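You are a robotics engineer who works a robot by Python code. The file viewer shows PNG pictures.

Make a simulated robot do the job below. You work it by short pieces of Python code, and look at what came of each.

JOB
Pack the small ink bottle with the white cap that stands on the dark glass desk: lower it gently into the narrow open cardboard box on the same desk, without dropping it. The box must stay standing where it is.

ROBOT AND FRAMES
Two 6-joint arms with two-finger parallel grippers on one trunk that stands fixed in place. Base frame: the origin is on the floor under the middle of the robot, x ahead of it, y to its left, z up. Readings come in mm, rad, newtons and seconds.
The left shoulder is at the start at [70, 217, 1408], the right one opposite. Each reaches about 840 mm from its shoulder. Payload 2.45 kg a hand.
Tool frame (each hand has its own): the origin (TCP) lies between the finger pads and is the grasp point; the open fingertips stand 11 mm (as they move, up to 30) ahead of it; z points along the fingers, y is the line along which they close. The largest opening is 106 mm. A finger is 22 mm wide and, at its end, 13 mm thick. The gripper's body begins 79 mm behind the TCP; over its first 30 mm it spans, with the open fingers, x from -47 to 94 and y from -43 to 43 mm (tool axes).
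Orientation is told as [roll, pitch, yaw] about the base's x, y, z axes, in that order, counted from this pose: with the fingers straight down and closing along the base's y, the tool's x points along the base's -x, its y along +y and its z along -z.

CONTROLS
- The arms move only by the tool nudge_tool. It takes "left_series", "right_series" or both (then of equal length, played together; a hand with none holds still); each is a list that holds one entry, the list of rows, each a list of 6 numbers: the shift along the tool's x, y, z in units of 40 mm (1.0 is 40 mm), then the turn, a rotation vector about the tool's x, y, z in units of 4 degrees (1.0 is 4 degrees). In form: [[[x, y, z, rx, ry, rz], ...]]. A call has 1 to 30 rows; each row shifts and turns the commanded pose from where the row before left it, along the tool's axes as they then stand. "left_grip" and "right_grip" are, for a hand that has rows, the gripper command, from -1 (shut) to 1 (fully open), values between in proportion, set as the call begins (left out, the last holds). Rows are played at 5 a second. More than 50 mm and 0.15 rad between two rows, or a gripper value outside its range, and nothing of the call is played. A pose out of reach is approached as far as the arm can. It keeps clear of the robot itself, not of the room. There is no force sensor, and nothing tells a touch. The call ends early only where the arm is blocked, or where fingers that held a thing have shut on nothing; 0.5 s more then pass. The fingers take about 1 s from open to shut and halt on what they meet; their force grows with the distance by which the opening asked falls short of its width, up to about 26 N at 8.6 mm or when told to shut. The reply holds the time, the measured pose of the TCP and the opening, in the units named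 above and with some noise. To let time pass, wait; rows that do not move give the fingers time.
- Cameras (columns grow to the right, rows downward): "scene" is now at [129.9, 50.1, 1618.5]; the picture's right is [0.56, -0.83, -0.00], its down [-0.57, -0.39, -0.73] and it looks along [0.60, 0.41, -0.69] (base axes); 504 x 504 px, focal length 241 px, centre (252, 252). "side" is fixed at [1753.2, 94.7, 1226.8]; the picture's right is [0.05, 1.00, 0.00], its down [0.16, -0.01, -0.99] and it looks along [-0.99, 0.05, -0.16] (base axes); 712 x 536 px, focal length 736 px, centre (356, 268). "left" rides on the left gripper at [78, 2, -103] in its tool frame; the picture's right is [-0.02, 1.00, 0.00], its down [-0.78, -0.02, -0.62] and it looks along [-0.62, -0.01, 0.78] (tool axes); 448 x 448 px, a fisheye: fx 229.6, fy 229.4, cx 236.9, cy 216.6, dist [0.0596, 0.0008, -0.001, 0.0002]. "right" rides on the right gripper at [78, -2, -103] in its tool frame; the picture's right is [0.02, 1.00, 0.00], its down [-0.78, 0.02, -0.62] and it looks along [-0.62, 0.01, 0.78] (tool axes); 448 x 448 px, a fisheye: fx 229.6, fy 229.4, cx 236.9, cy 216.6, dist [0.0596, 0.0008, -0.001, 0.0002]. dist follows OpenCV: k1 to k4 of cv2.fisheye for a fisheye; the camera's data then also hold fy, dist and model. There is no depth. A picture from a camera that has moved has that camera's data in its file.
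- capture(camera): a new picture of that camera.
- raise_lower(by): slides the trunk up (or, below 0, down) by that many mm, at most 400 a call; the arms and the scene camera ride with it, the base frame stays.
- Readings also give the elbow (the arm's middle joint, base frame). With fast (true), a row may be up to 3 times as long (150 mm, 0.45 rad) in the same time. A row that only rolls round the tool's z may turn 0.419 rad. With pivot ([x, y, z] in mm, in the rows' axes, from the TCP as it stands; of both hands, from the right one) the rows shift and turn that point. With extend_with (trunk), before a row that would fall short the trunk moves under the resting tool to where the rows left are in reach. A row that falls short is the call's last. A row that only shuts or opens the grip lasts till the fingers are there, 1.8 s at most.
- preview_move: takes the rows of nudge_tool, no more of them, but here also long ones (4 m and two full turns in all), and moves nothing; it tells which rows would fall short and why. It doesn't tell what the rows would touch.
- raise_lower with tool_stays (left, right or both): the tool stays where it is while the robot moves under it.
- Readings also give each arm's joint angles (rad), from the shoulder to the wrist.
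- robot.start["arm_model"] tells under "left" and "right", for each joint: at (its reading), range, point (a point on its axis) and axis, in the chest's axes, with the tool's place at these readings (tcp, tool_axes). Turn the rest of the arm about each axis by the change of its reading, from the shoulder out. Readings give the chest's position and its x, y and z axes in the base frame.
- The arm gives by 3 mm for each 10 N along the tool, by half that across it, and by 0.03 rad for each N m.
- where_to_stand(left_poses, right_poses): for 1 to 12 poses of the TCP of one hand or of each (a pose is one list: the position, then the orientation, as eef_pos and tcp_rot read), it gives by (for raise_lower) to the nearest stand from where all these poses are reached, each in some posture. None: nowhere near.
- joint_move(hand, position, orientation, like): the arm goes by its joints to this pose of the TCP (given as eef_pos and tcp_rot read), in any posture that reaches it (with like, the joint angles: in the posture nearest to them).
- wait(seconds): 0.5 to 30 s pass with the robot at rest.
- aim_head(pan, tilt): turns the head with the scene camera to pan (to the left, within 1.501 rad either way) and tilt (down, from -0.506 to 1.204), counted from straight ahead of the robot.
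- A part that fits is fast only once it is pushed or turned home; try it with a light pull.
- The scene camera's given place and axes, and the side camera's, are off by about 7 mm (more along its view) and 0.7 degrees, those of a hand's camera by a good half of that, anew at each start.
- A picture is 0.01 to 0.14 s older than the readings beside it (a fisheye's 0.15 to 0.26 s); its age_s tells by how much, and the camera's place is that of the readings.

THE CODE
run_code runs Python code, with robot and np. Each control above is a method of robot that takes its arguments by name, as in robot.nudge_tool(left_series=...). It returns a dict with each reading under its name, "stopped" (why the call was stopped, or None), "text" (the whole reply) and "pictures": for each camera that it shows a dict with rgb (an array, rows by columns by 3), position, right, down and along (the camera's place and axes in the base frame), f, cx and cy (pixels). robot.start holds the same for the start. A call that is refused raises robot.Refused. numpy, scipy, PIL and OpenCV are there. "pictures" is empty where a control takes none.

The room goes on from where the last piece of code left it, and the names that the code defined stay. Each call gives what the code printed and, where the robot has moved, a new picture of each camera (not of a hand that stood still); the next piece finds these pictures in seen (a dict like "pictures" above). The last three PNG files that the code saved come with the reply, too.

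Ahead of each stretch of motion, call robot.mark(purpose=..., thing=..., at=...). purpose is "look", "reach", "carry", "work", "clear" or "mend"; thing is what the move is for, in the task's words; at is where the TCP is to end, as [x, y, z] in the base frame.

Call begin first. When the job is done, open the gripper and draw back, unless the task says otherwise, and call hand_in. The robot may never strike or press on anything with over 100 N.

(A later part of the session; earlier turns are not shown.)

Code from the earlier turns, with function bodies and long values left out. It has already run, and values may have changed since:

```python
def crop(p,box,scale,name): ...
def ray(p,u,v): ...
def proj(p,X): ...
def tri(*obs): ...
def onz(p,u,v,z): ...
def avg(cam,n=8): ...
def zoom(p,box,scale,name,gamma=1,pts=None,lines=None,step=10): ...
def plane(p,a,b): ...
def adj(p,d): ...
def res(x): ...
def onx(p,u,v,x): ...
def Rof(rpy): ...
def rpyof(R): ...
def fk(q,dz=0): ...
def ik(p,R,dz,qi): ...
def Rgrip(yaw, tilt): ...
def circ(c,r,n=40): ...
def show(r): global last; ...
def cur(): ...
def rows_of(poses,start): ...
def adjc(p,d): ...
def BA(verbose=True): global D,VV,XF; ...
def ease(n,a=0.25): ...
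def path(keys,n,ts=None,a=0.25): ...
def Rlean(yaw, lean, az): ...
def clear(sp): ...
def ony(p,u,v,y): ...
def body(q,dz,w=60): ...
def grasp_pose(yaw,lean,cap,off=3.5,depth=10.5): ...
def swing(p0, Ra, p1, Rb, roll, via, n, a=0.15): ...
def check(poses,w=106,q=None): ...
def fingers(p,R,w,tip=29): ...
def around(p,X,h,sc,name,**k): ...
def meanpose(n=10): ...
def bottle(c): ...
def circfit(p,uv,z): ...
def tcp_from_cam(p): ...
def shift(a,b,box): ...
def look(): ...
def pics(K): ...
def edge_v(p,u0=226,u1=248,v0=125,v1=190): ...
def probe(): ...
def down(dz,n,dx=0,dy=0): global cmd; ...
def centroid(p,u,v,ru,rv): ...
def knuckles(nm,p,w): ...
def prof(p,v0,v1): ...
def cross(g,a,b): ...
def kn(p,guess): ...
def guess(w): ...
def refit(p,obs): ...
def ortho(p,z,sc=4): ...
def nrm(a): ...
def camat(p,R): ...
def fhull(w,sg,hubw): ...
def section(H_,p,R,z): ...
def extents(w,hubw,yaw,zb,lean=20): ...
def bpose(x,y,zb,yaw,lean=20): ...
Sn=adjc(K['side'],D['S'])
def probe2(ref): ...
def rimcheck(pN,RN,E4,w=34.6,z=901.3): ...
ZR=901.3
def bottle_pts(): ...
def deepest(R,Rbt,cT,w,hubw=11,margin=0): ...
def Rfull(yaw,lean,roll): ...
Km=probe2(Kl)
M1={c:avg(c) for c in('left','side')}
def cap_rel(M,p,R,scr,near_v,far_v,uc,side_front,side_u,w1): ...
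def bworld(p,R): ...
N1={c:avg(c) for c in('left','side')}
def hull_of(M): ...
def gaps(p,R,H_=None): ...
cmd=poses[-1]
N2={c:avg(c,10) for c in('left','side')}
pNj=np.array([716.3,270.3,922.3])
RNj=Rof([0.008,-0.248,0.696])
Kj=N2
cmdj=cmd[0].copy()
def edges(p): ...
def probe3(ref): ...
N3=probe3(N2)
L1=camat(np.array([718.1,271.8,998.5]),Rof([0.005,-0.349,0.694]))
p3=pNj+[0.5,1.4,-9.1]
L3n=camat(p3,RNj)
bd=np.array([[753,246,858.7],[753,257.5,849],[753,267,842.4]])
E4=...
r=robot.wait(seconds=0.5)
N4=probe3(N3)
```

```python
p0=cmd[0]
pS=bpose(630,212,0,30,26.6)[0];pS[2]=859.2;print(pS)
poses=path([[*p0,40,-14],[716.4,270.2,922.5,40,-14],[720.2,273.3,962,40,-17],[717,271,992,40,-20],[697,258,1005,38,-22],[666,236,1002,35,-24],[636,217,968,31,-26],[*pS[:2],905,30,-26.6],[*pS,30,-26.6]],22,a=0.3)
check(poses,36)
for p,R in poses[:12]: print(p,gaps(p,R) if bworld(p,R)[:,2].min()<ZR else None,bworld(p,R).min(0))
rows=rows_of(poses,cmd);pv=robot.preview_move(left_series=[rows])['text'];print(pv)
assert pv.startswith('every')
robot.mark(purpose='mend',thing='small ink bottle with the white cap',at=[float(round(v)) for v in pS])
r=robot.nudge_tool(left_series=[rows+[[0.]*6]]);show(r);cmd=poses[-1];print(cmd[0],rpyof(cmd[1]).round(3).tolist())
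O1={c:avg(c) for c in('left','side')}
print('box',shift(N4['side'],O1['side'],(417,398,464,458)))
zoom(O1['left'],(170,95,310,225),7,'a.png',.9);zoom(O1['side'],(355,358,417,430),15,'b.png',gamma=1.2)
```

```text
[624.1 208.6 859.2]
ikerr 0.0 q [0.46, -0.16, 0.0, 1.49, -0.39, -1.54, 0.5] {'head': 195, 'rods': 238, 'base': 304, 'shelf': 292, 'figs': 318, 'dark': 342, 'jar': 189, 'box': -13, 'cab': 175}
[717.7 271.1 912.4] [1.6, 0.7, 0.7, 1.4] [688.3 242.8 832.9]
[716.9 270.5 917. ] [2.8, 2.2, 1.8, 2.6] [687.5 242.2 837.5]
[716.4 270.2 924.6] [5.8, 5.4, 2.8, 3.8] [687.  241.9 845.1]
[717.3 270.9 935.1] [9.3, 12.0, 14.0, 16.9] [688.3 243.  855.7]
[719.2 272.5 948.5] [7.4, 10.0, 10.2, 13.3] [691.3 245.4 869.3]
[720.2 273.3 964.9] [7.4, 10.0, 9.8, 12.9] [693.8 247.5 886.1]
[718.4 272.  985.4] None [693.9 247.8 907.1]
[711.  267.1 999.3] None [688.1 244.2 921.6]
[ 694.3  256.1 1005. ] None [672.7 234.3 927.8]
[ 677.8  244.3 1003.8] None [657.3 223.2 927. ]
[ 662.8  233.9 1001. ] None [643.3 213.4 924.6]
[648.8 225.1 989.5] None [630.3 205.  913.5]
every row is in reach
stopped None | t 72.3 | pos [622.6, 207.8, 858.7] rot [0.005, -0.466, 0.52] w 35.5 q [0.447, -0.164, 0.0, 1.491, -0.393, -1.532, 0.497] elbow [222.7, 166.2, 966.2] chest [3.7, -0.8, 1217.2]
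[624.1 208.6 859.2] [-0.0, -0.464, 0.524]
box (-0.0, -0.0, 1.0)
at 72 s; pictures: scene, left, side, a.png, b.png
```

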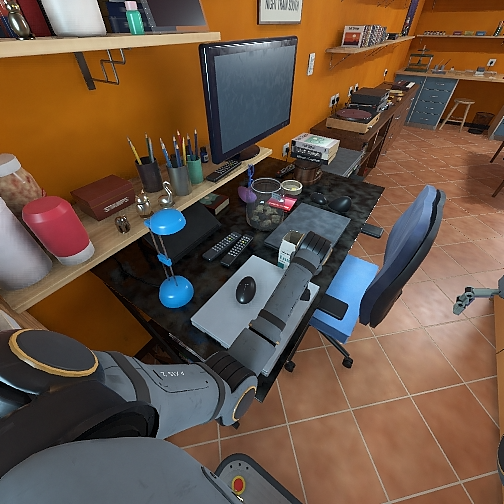

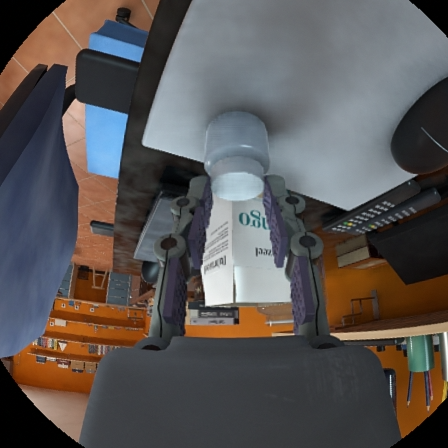

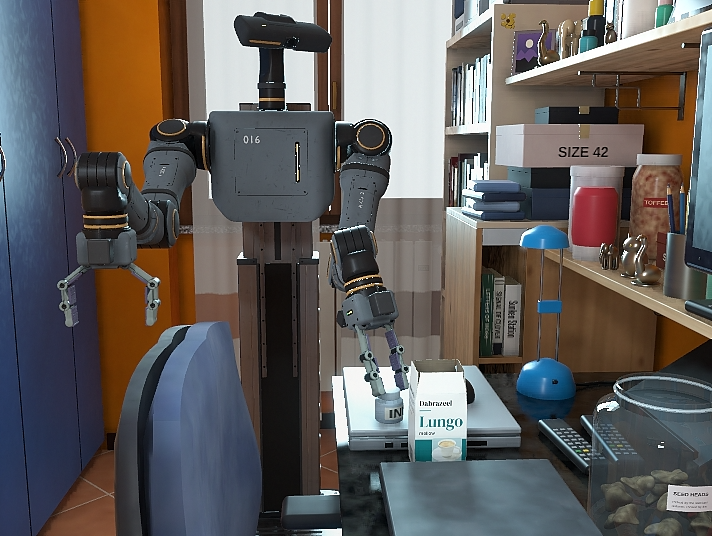

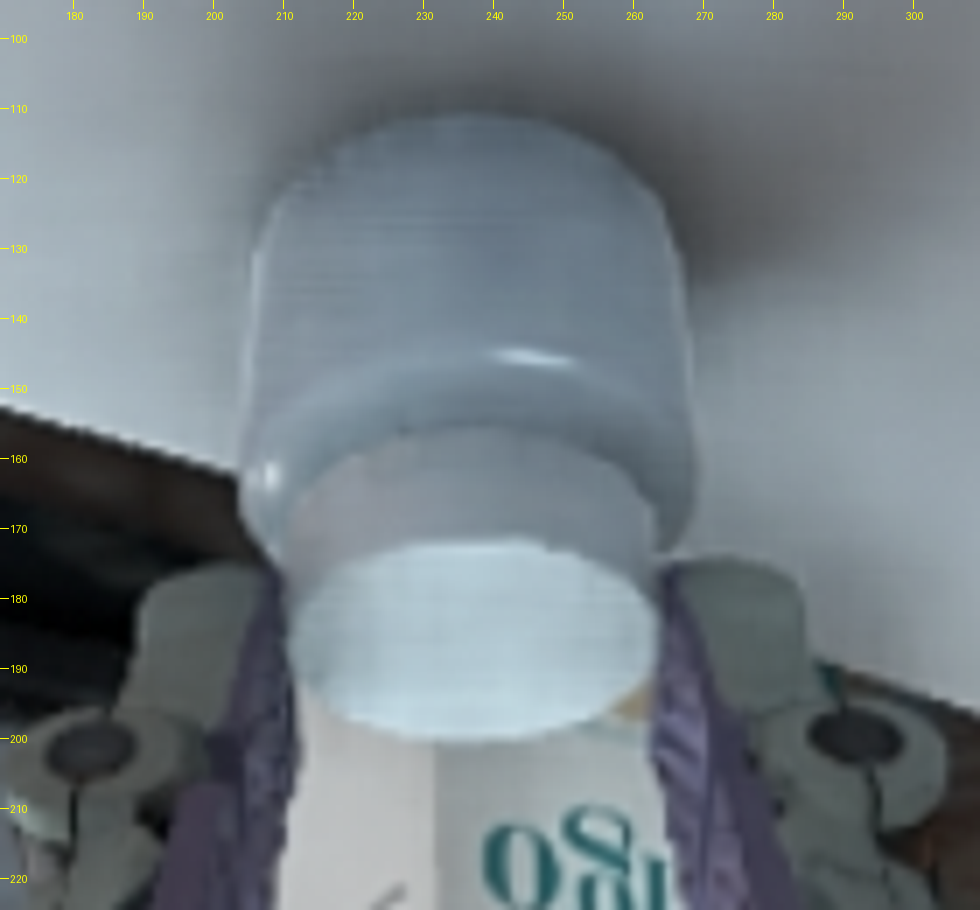

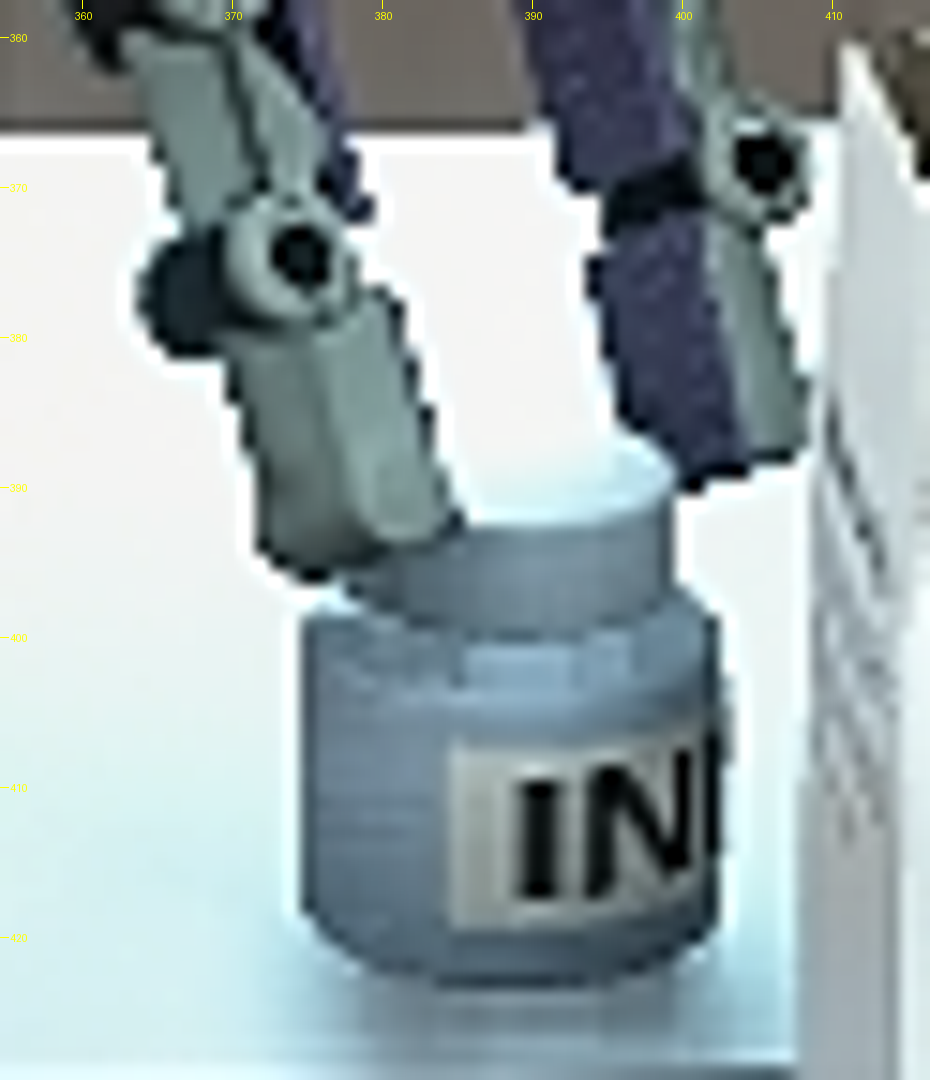

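```python
cmdS=(cmd[0].copy(),cmd[1].copy())
robot.mark(purpose='clear',thing='small ink bottle with the white cap',at=[624,209,880])
p0=cmd[0];poses=[cmd,cmd,(p0+[0,0,5],cmd[1]),(p0+[0,.5,20],cmd[1])]
r=robot.nudge_tool(left_series=[rows_of(poses,cmd)],left_grip=43/53-1);show(r);cmd=poses[-1]
O2={c:avg(c) for c in('side',)};sb=shift(O1['side'],O2['side'],(378,402,404,423));print('bottle',sb)
assert abs(sb[1])<1 and np.linalg.norm(cur()[0]-cmd[0])<3.5
def tippose(x,y,z,yaw,lean):
    R=Rgrip(yaw,-lean);p=np.array([x,y,0.])-R@[0,0,28.5];p[2]=z-(R@[10,0,28.5])[2];return p,R
pT=tippose(728,272.3,833,0,15)[0];pU=tippose(716,272.3,915,0,15)[0];print(pT,pU)
poses=path([[*cmd[0],30,-26.6],[640,222,945,20,-22],[680,255,968,6,-17],[*pU,0,-15],[*pT,0,-15]],18,a=0.25)
HC=fhull(0,1,11)+fhull(0,-1,11)
for p,R in poses: print(p,(p+R@[0,0,29]),gaps(p,R,HC))
rows=rows_of(poses,cmd);pv=robot.preview_move(left_series=[rows])['text'];print(pv)
assert pv.startswith('every')
robot.mark(purpose='look',thing='narrow open cardboard box',at=[float(round(v)) for v in pT])
r=robot.nudge_tool(left_series=[rows+[[0.]*6]],left_grip=-1);show(r);cmd=poses[-1];print(cmd[0])
Q0={c:avg(c,10) for c in('left','side')}
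dd=Q0['side']['rgb'].astype(float)-O2['side']['rgb'];print('box',shift(O2['side'],Q0['side'],(417,398,464,458)),dd[398:458,420:462].std())
zoom(Q0['left'],(130,170,345,345),5,'a.png',0.7);zoom(Q0['side'],(395,305,480,390),11,'b.png',1.0)
```

```text
stopped None | t 74.6 | pos [624.3, 209.3, 878.0] rot [0.007, -0.464, 0.52] w 43.4 q [0.473, -0.164, 0.0, 1.518, -0.393, -1.583, 0.48] elbow [229.6, 167.8, 970.8] chest [3.1, -0.4, 1216.9]
bottle (0.19, 0.09, 0.986)
[720.6 272.3 863.1] [708.6 272.3 945.1]
[624.1 209.1 881.8] [635.4 215.6 855.8] [-93.6, -58.3, 112.4, 78.1]
[624.6 209.5 889.3] [635.8 215.7 863.3] [-89.7, -55.9, 108.8, 75.8]
[626.  210.6 901.4] [637.  216.4 875.2] [-82.8, -51.9, 103.9, 73.8]
[629.  213.  916.8] [639.8 218.2 890.4] [-69.8, -42.2, 98.6, 73.4]
[634.1 217.2 933.3] [644.7 221.7 906.7] None
[640.2 222.1 945.3] [650.4 225.8 918.4] None
[648.8 229.5 954.6] [658.5 232.4 927.4] None
[660.6 239.7 962.5] [669.8 241.7 935.1] None
[673.5 250.2 967.3] [682.2 251.4 939.6] None
[686.7 259.7 966.3] [694.9 260.3 938.4] None
[701.8 269.4 955.1] [709.5 269.5 927.1] None
[710.1 272.3 941.1] [717.6 272.3 913.1] None
[714.6 272.3 925. ] [722.1 272.3 897. ] [22.3, 20.1, 17.9, 20.5]
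[718.  272.3 905.5] [725.5 272.3 877.5] [19.0, 14.1, 18.6, 14.5]
[719.8 272.3 888.1] [727.3 272.3 860.1] [16.1, 14.0, 21.0, 14.4]
[720.4 272.3 874.6] [728.  272.3 846.6] [13.2, 14.0, 24.0, 14.4]
[720.6 272.3 866. ] [728.1 272.3 838. ] [15.1, 14.2, 26.1, 14.6]
[720.6 272.3 863.1] [728.1 272.3 835.1] [26.0, 15.7, 26.9, 16.1]
every row is in reach
stopped None | t 79.4 | pos [720.6, 272.6, 863.5] rot [0.007, -0.263, 0.002] w 0.0 q [1.018, 0.094, 0.0, 0.611, 0.065, -1.363, -0.077] elbow [336.4, 244.8, 1085.3] chest [3.6, 0.1, 1216.9]
[720.6 272.3 863.1]
box (-0.0, 0.0, 1.0) 0.6550215401000312
at 79 s; pictures: scene, left, side, a.png, b.png
```

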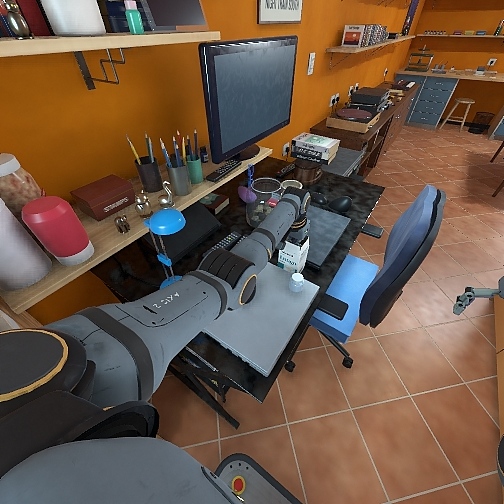

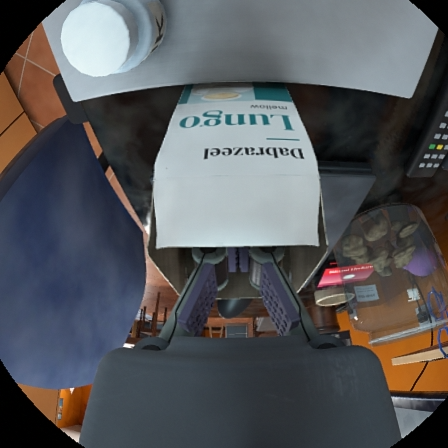

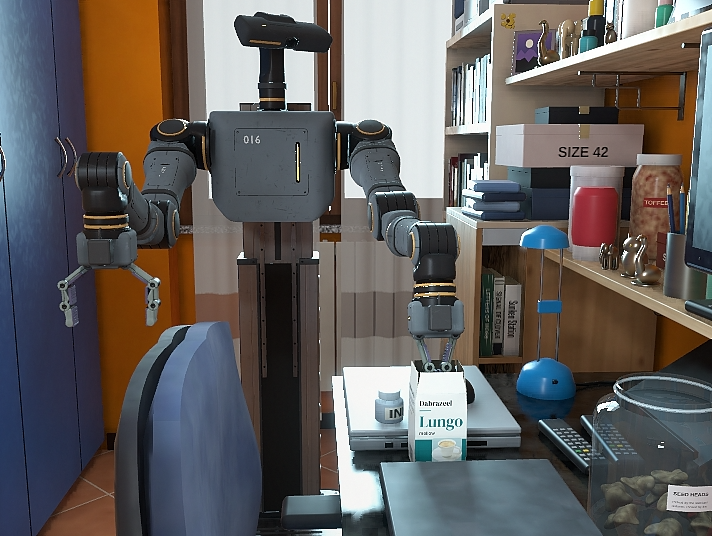

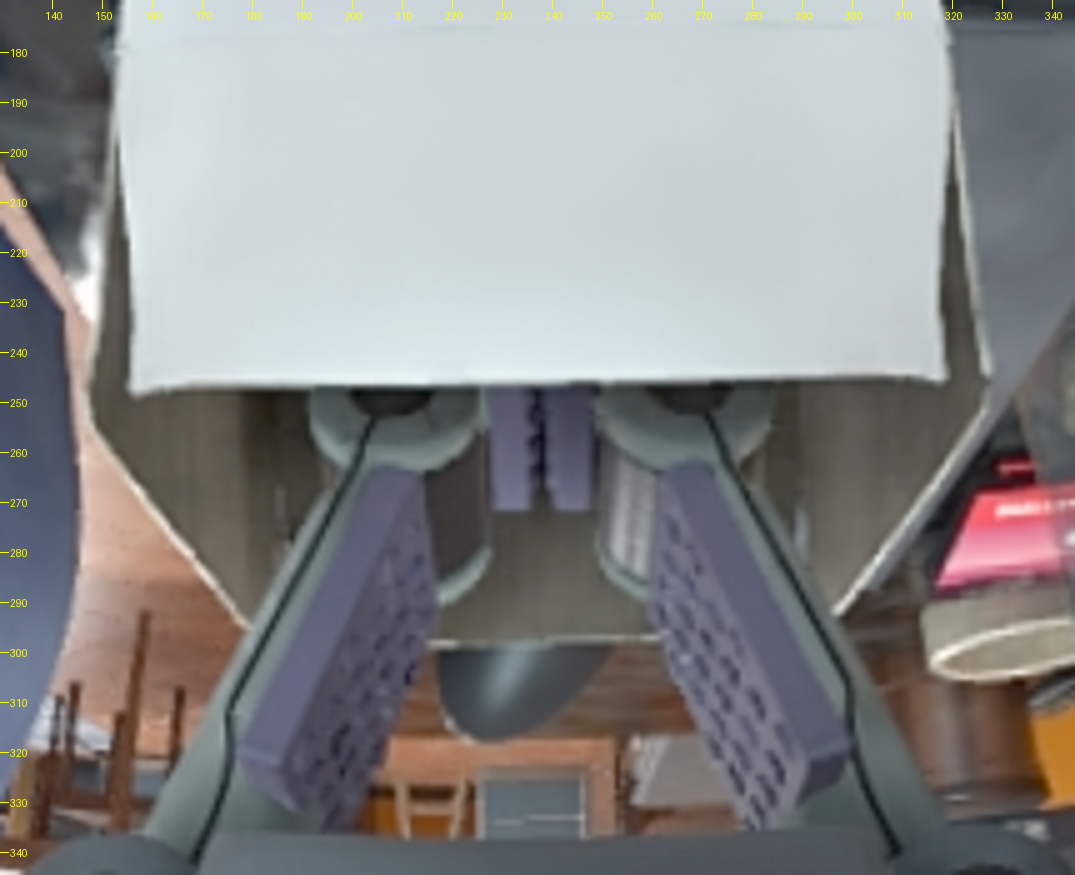

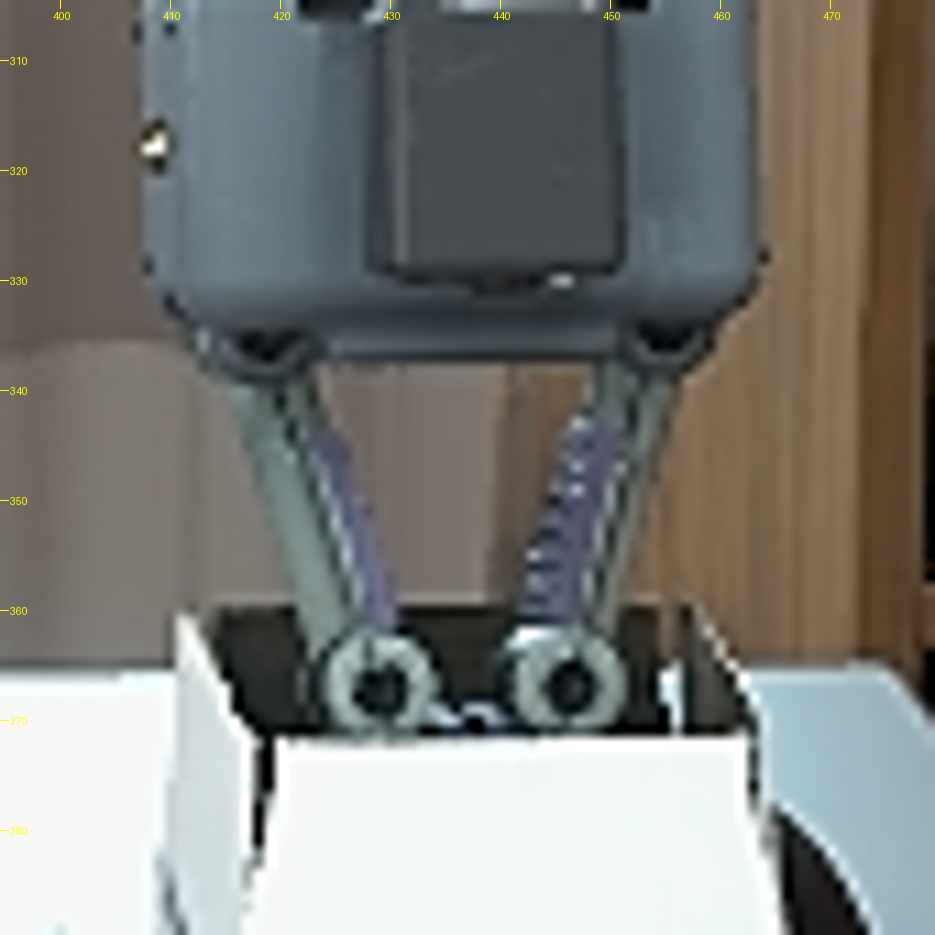

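```python
cmdQ=cmd[0].copy();pQ,RQ=cur();Qs=[Q0]
def feel(step,dx=0):
    global cmd
    p0=cmd[0];poses=[(p0+np.array([dx,0,-step])*t,cmd[1]) for t in(.4,.8,1,1)]
    rows=rows_of(poses,cmd);pv=robot.preview_move(left_series=[rows])['text']
    if not pv.startswith('every'): print(pv);return True
    r=robot.nudge_tool(left_series=[rows]);show(r);cmd=poses[-1]
    K={c:avg(c,10) for c in('left','side')};d=cmd[0]-cmdQ
    Xh=pQ+RQ@[-35,0,-105];ps=(proj(Sn,Xh+d)-proj(Sn,Xh))[0];ss=shift(Q0['side'],K['side'],(411,298,460,334))
    dd=K['side']['rgb'].astype(float)-Qs[-1]['side']['rgb'];rms=dd[398:458,420:462].std();hi=(ps[1]-ss[1])/.67
    print('  tip if free',round(833.4+d[2],1),'body',ss,'high by',round(hi,2),'box',shift(Qs[-1]['side'],K['side'],(417,398,464,458)),'rms',round(rms,2))
    Qs.append(K);zoom(K['left'],(130,170,345,345),5,'a.png',0.7);zoom(K['side'],(395,305,480,390),11,'b.png',1.0)
    return hi>1.8 or rms>1.2 or r['stopped'] is not None
for i in range(3):
    if feel(7,0.5): break
```

```text
stopped None | t 80.5 | pos [718.8, 270.8, 855.7] rot [0.006, -0.263, 0.0] w 0.0 q [1.011, 0.094, 0.0, 0.595, 0.065, -1.342, -0.077] elbow [338.6, 245.1, 1086.3] chest [5.4, -0.7, 1216.4]
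  tip if free 826.4 body (-0.24, 5.61, 0.986) high by -1.2 box (-0.0, -0.0, 1.0) rms 0.49
stopped None | t 81.8 | pos [720.6, 273.4, 846.1] rot [0.006, -0.261, 0.0] w 0.0 q [1.025, 0.093, 0.0, 0.546, 0.063, -1.307, -0.079] elbow [339.5, 242.3, 1091.0] chest [5.4, -0.6, 1216.4]
  tip if free 819.4 body (-0.41, 10.46, 0.972) high by -1.28 box (0.0, 0.0, 1.0) rms 0.49
stopped None | t 82.6 | pos [721.8, 273.2, 841.7] rot [0.006, -0.263, 0.0] w 0.0 q [1.044, 0.093, 0.0, 0.492, 0.063, -1.272, -0.082] elbow [340.2, 244.9, 1094.3] chest [5.4, -0.6, 1216.4]
  tip if free 812.4 body (0.34, 14.32, 0.98) high by 0.1 box (0.0, -0.0, 1.0) rms 0.5
at 83 s; pictures: scene, left, side, a.png, b.png
```

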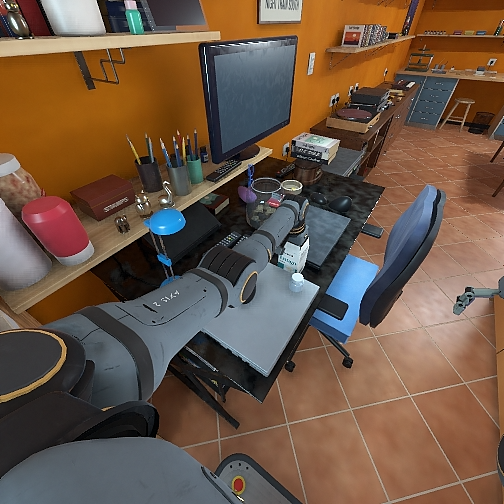

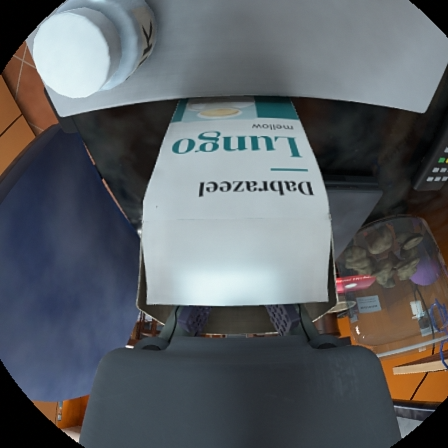

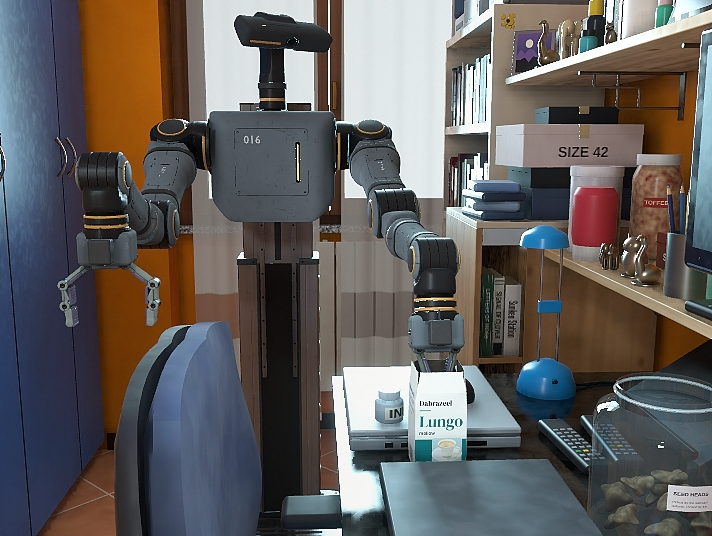

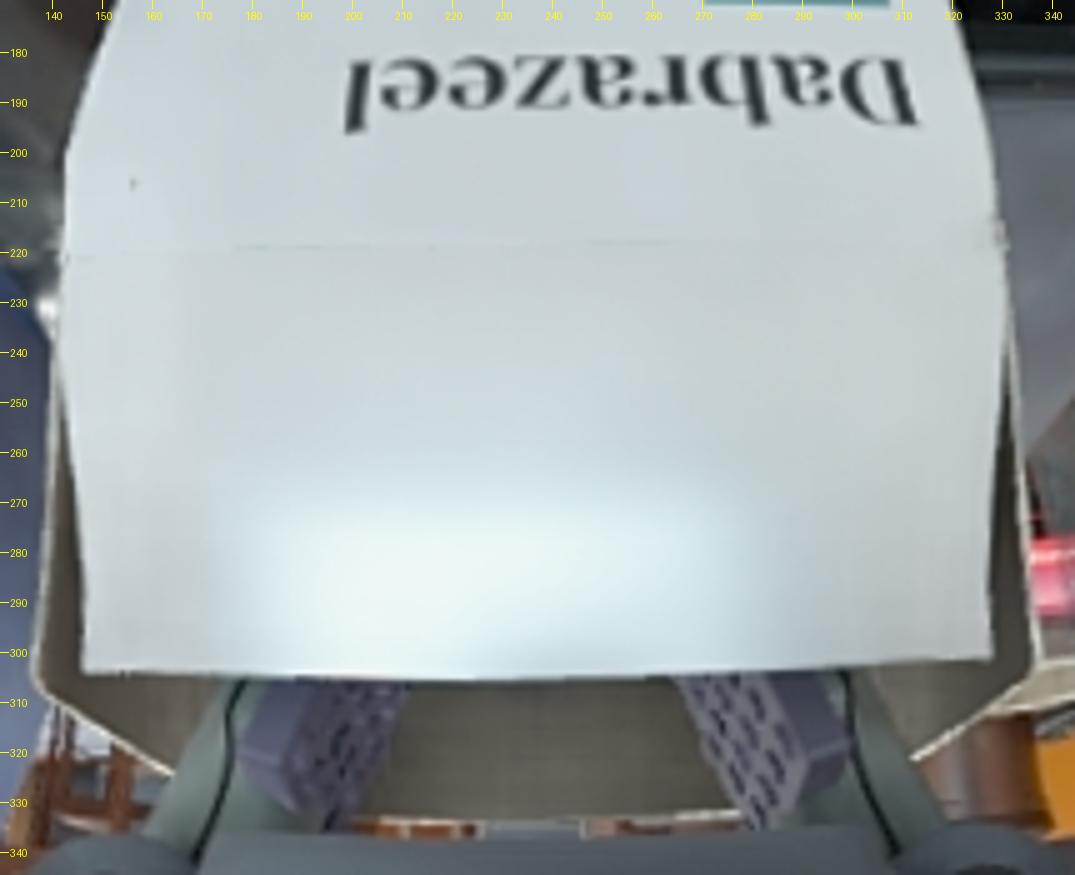

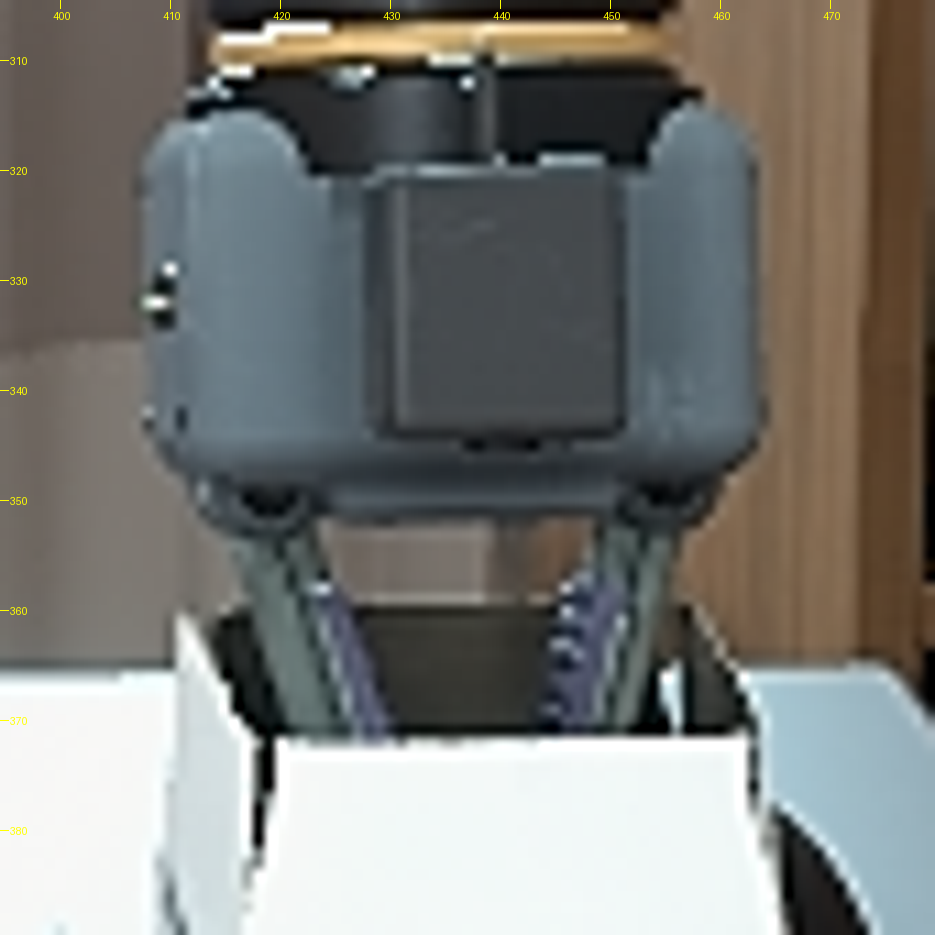

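```python
print(feel(8,0))
```

```text
stopped None | t 84.3 | pos [721.6, 273.4, 833.1] rot [0.006, -0.263, 0.0] w 0.0 q [1.058, 0.091, 0.0, 0.443, 0.061, -1.237, -0.084] elbow [341.8, 242.7, 1098.6] chest [5.4, -0.6, 1216.4]
  tip if free 804.4 body (-0.04, 19.83, 0.98) high by -0.12 box (-0.0, -0.0, 1.0) rms 0.49
False
at 84 s; pictures: scene, left, side, a.png, b.png
```

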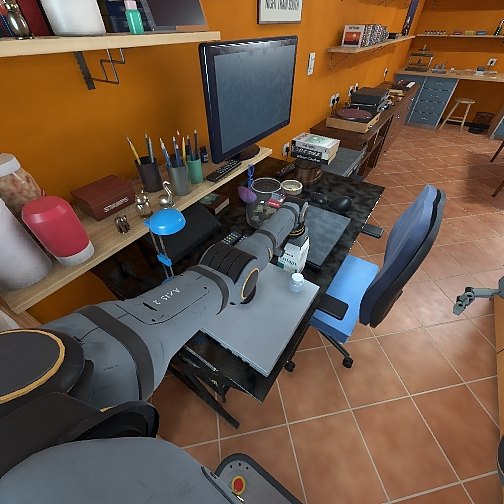

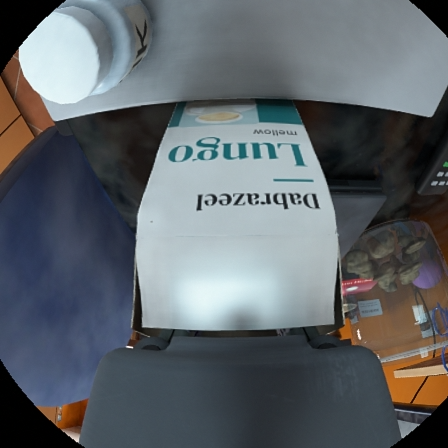

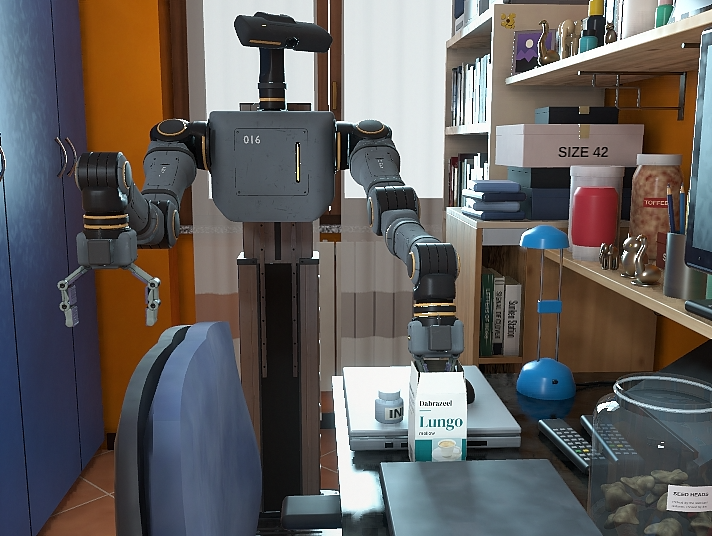

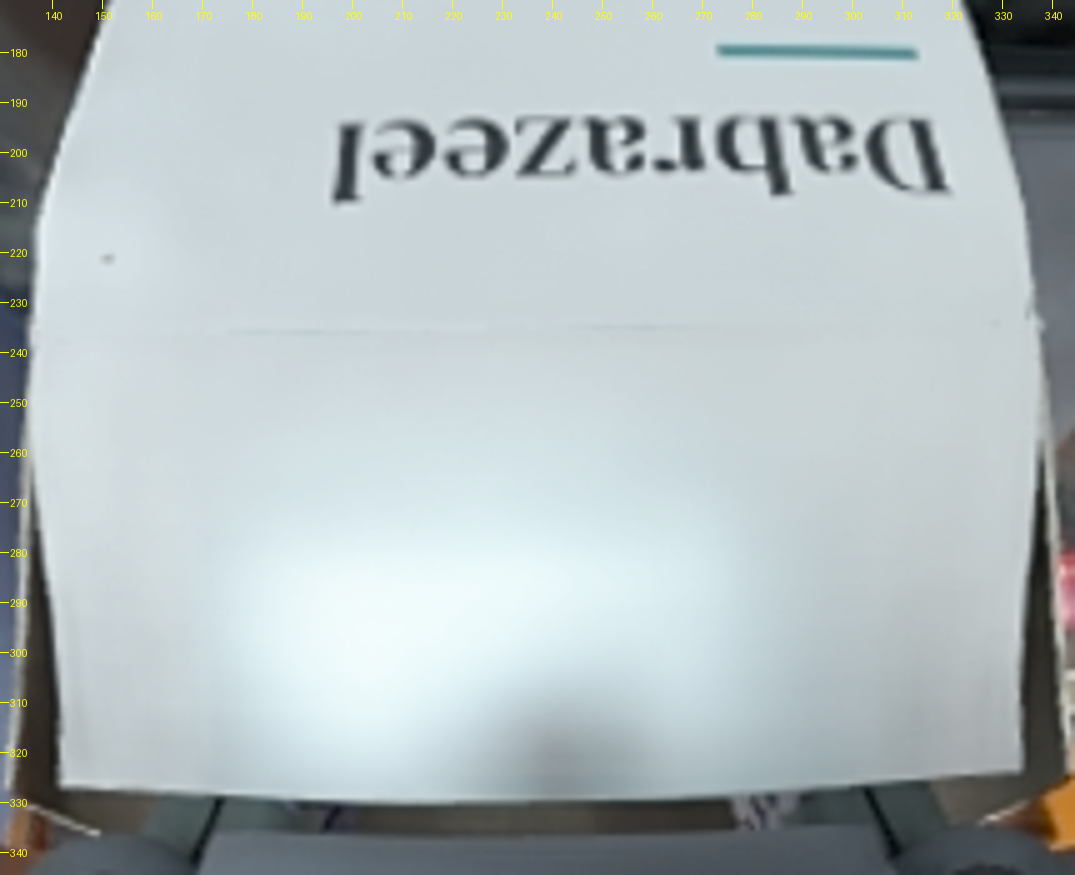

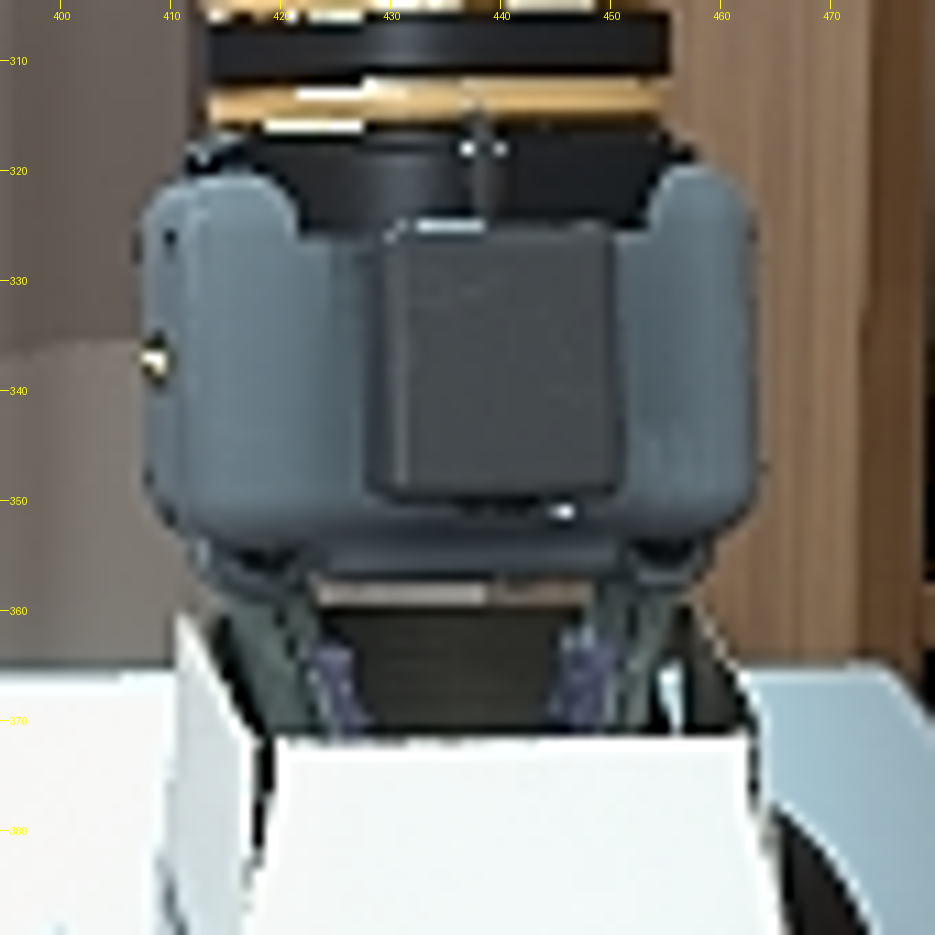

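```python
Kq=Qs[-1];pq,Rq=cur();Lq=camat(pq,Rq)
zoom(Kq['left'],(10,0,130,115),9,'a.png',1.3)
zoom(Qs[0]['left'],(50,0,150,90),10,'b.png',1.3)
zoom(Kq['side'],(365,378,415,428),18,'c.png',1.3)
```

```text
at 84 s; pictures: a.png, b.png, c.png
```

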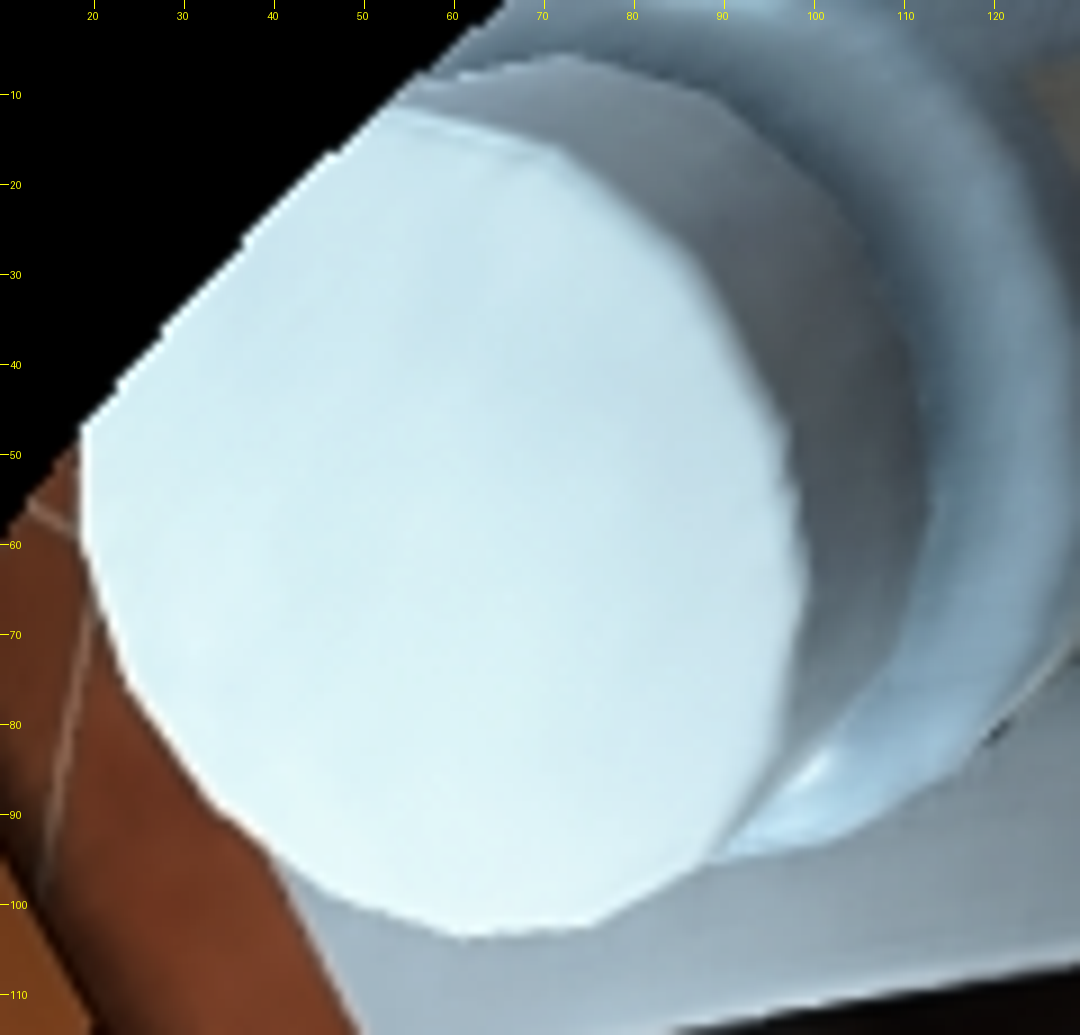

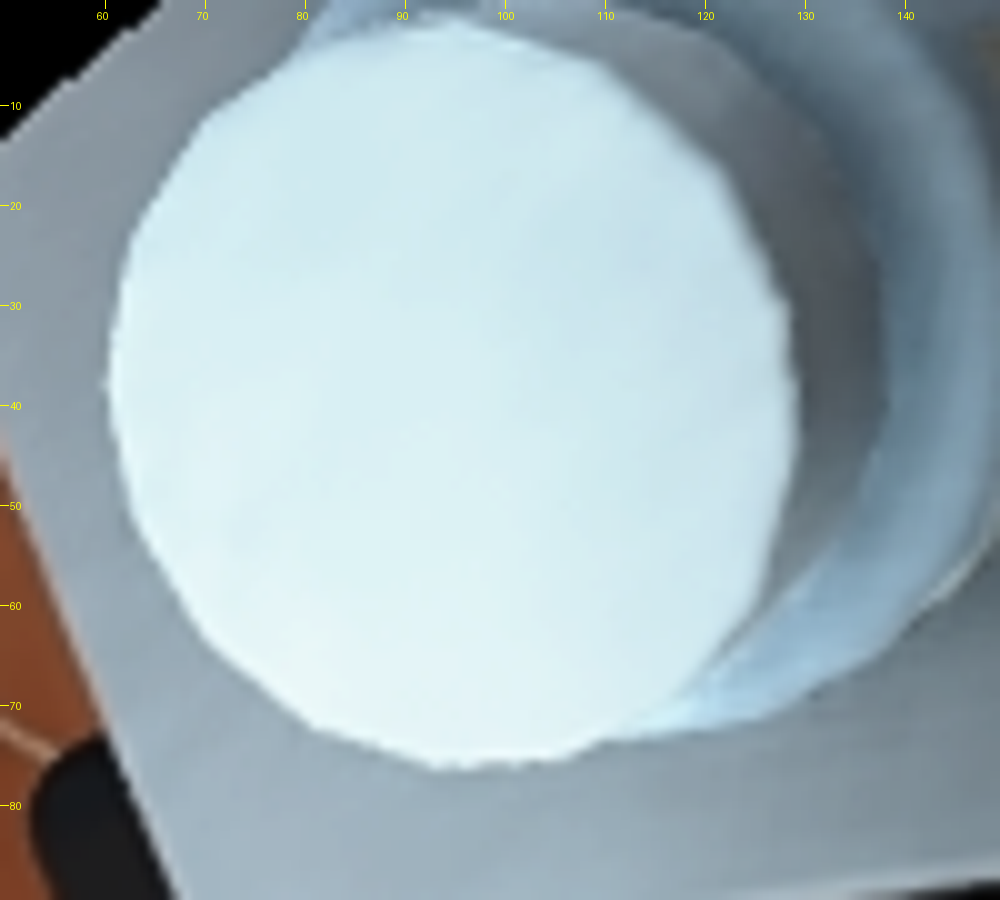

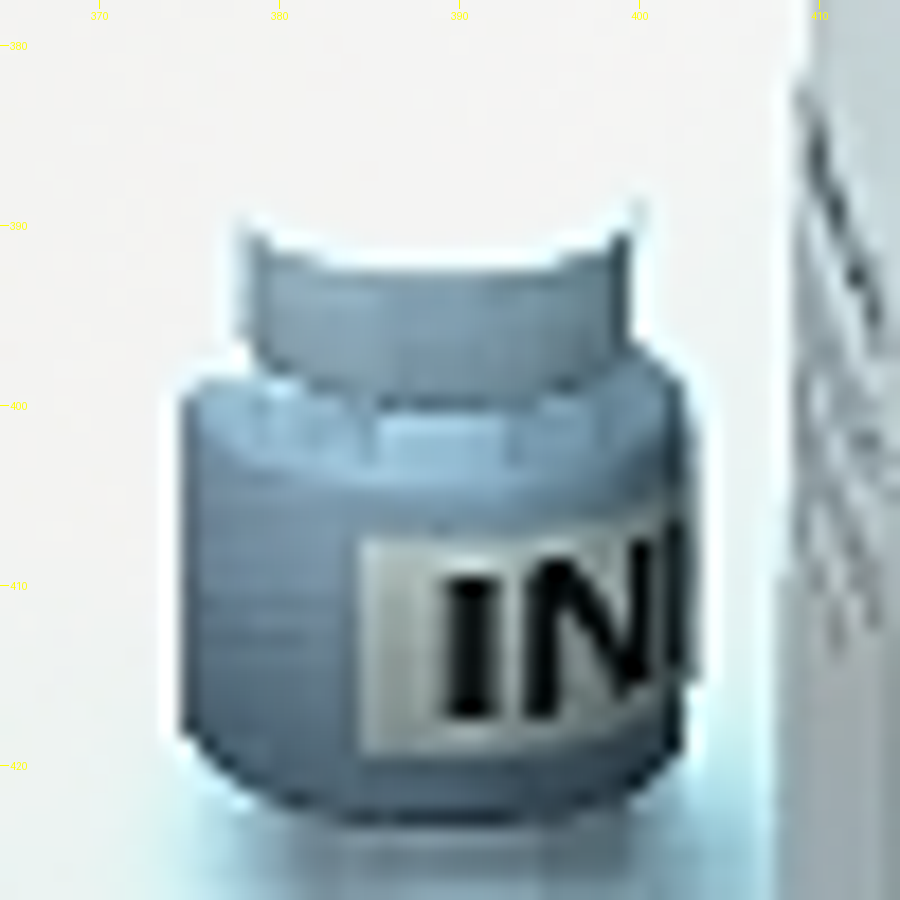

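```python
print(cmd, cur())
```

```text
(array([722.1, 272.3, 834.1]), array([[-1. ,  0. ,  0.3],
       [ 0. ,  1. ,  0. ],
       [-0.3,  0. , -1. ]])) (array([721.6, 273.4, 833.1]), array([[-1. , -0. ,  0.3],
       [ 0. ,  1. ,  0. ],
       [-0.3,  0. , -1. ]]))
at 84 s; pictures: none, as the robot has not moved
```

```python
Lq=camat(*cur())
V=[(52.5,11),(71.5,15.7),(86.5,28),(96.5,46),(99,64),(95.5,83),(87.5,95.5),(75,102.3),(61,103.6),(46,98.7),(33.5,89),(23.7,75.5),(18.6,60)]
for z in (832,834,836):
    W=np.array([onz(Lq,u,v,z) for u,v in V])
    Am=np.c_[2*W[:,:2],np.ones(len(W))];s=np.linalg.lstsq(Am,(W[:,:2]**2).sum(1),rcond=None)[0]
    c=s[:2];rr=np.sqrt(s[2]+c@c)
    ang=np.degrees(np.arctan2(W[:,1]-c[1],W[:,0]-c[0]))
    print(z,c,rr,(ang%22.5).round(1))
K={c:avg(c,6) for c in('left','side','scene')}
from PIL import Image
Image.fromarray(K['left']['rgb'].astype(np.uint8)).resize((896,896),Image.LANCZOS).save('a.png')
Image.fromarray(K['side']['rgb'].astype(np.uint8)).resize((1424,1072),Image.LANCZOS).save('b.png')
Image.fromarray(K['scene']['rgb'].astype(np.uint8)).resize((1008,1008),Image.LANCZOS).save('c.png')
```

```text
832 [626.  211.8] 17.688090775568334 [3.7 1.9 2.4 2.3 3.8 1.3 2.  2.  2.4 1.6 2.1 2.4 3.5]
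834 [625.7 213.4] 17.232875403954225 [3.7 1.9 2.4 2.3 3.8 1.3 2.  2.  2.4 1.6 2.1 2.4 3.5]
836 [625.4 215. ] 16.777660032345995 [3.7 1.9 2.4 2.3 3.8 1.3 2.  2.  2.4 1.6 2.1 2.4 3.5]
at 84 s; pictures: a.png, b.png, c.png
```

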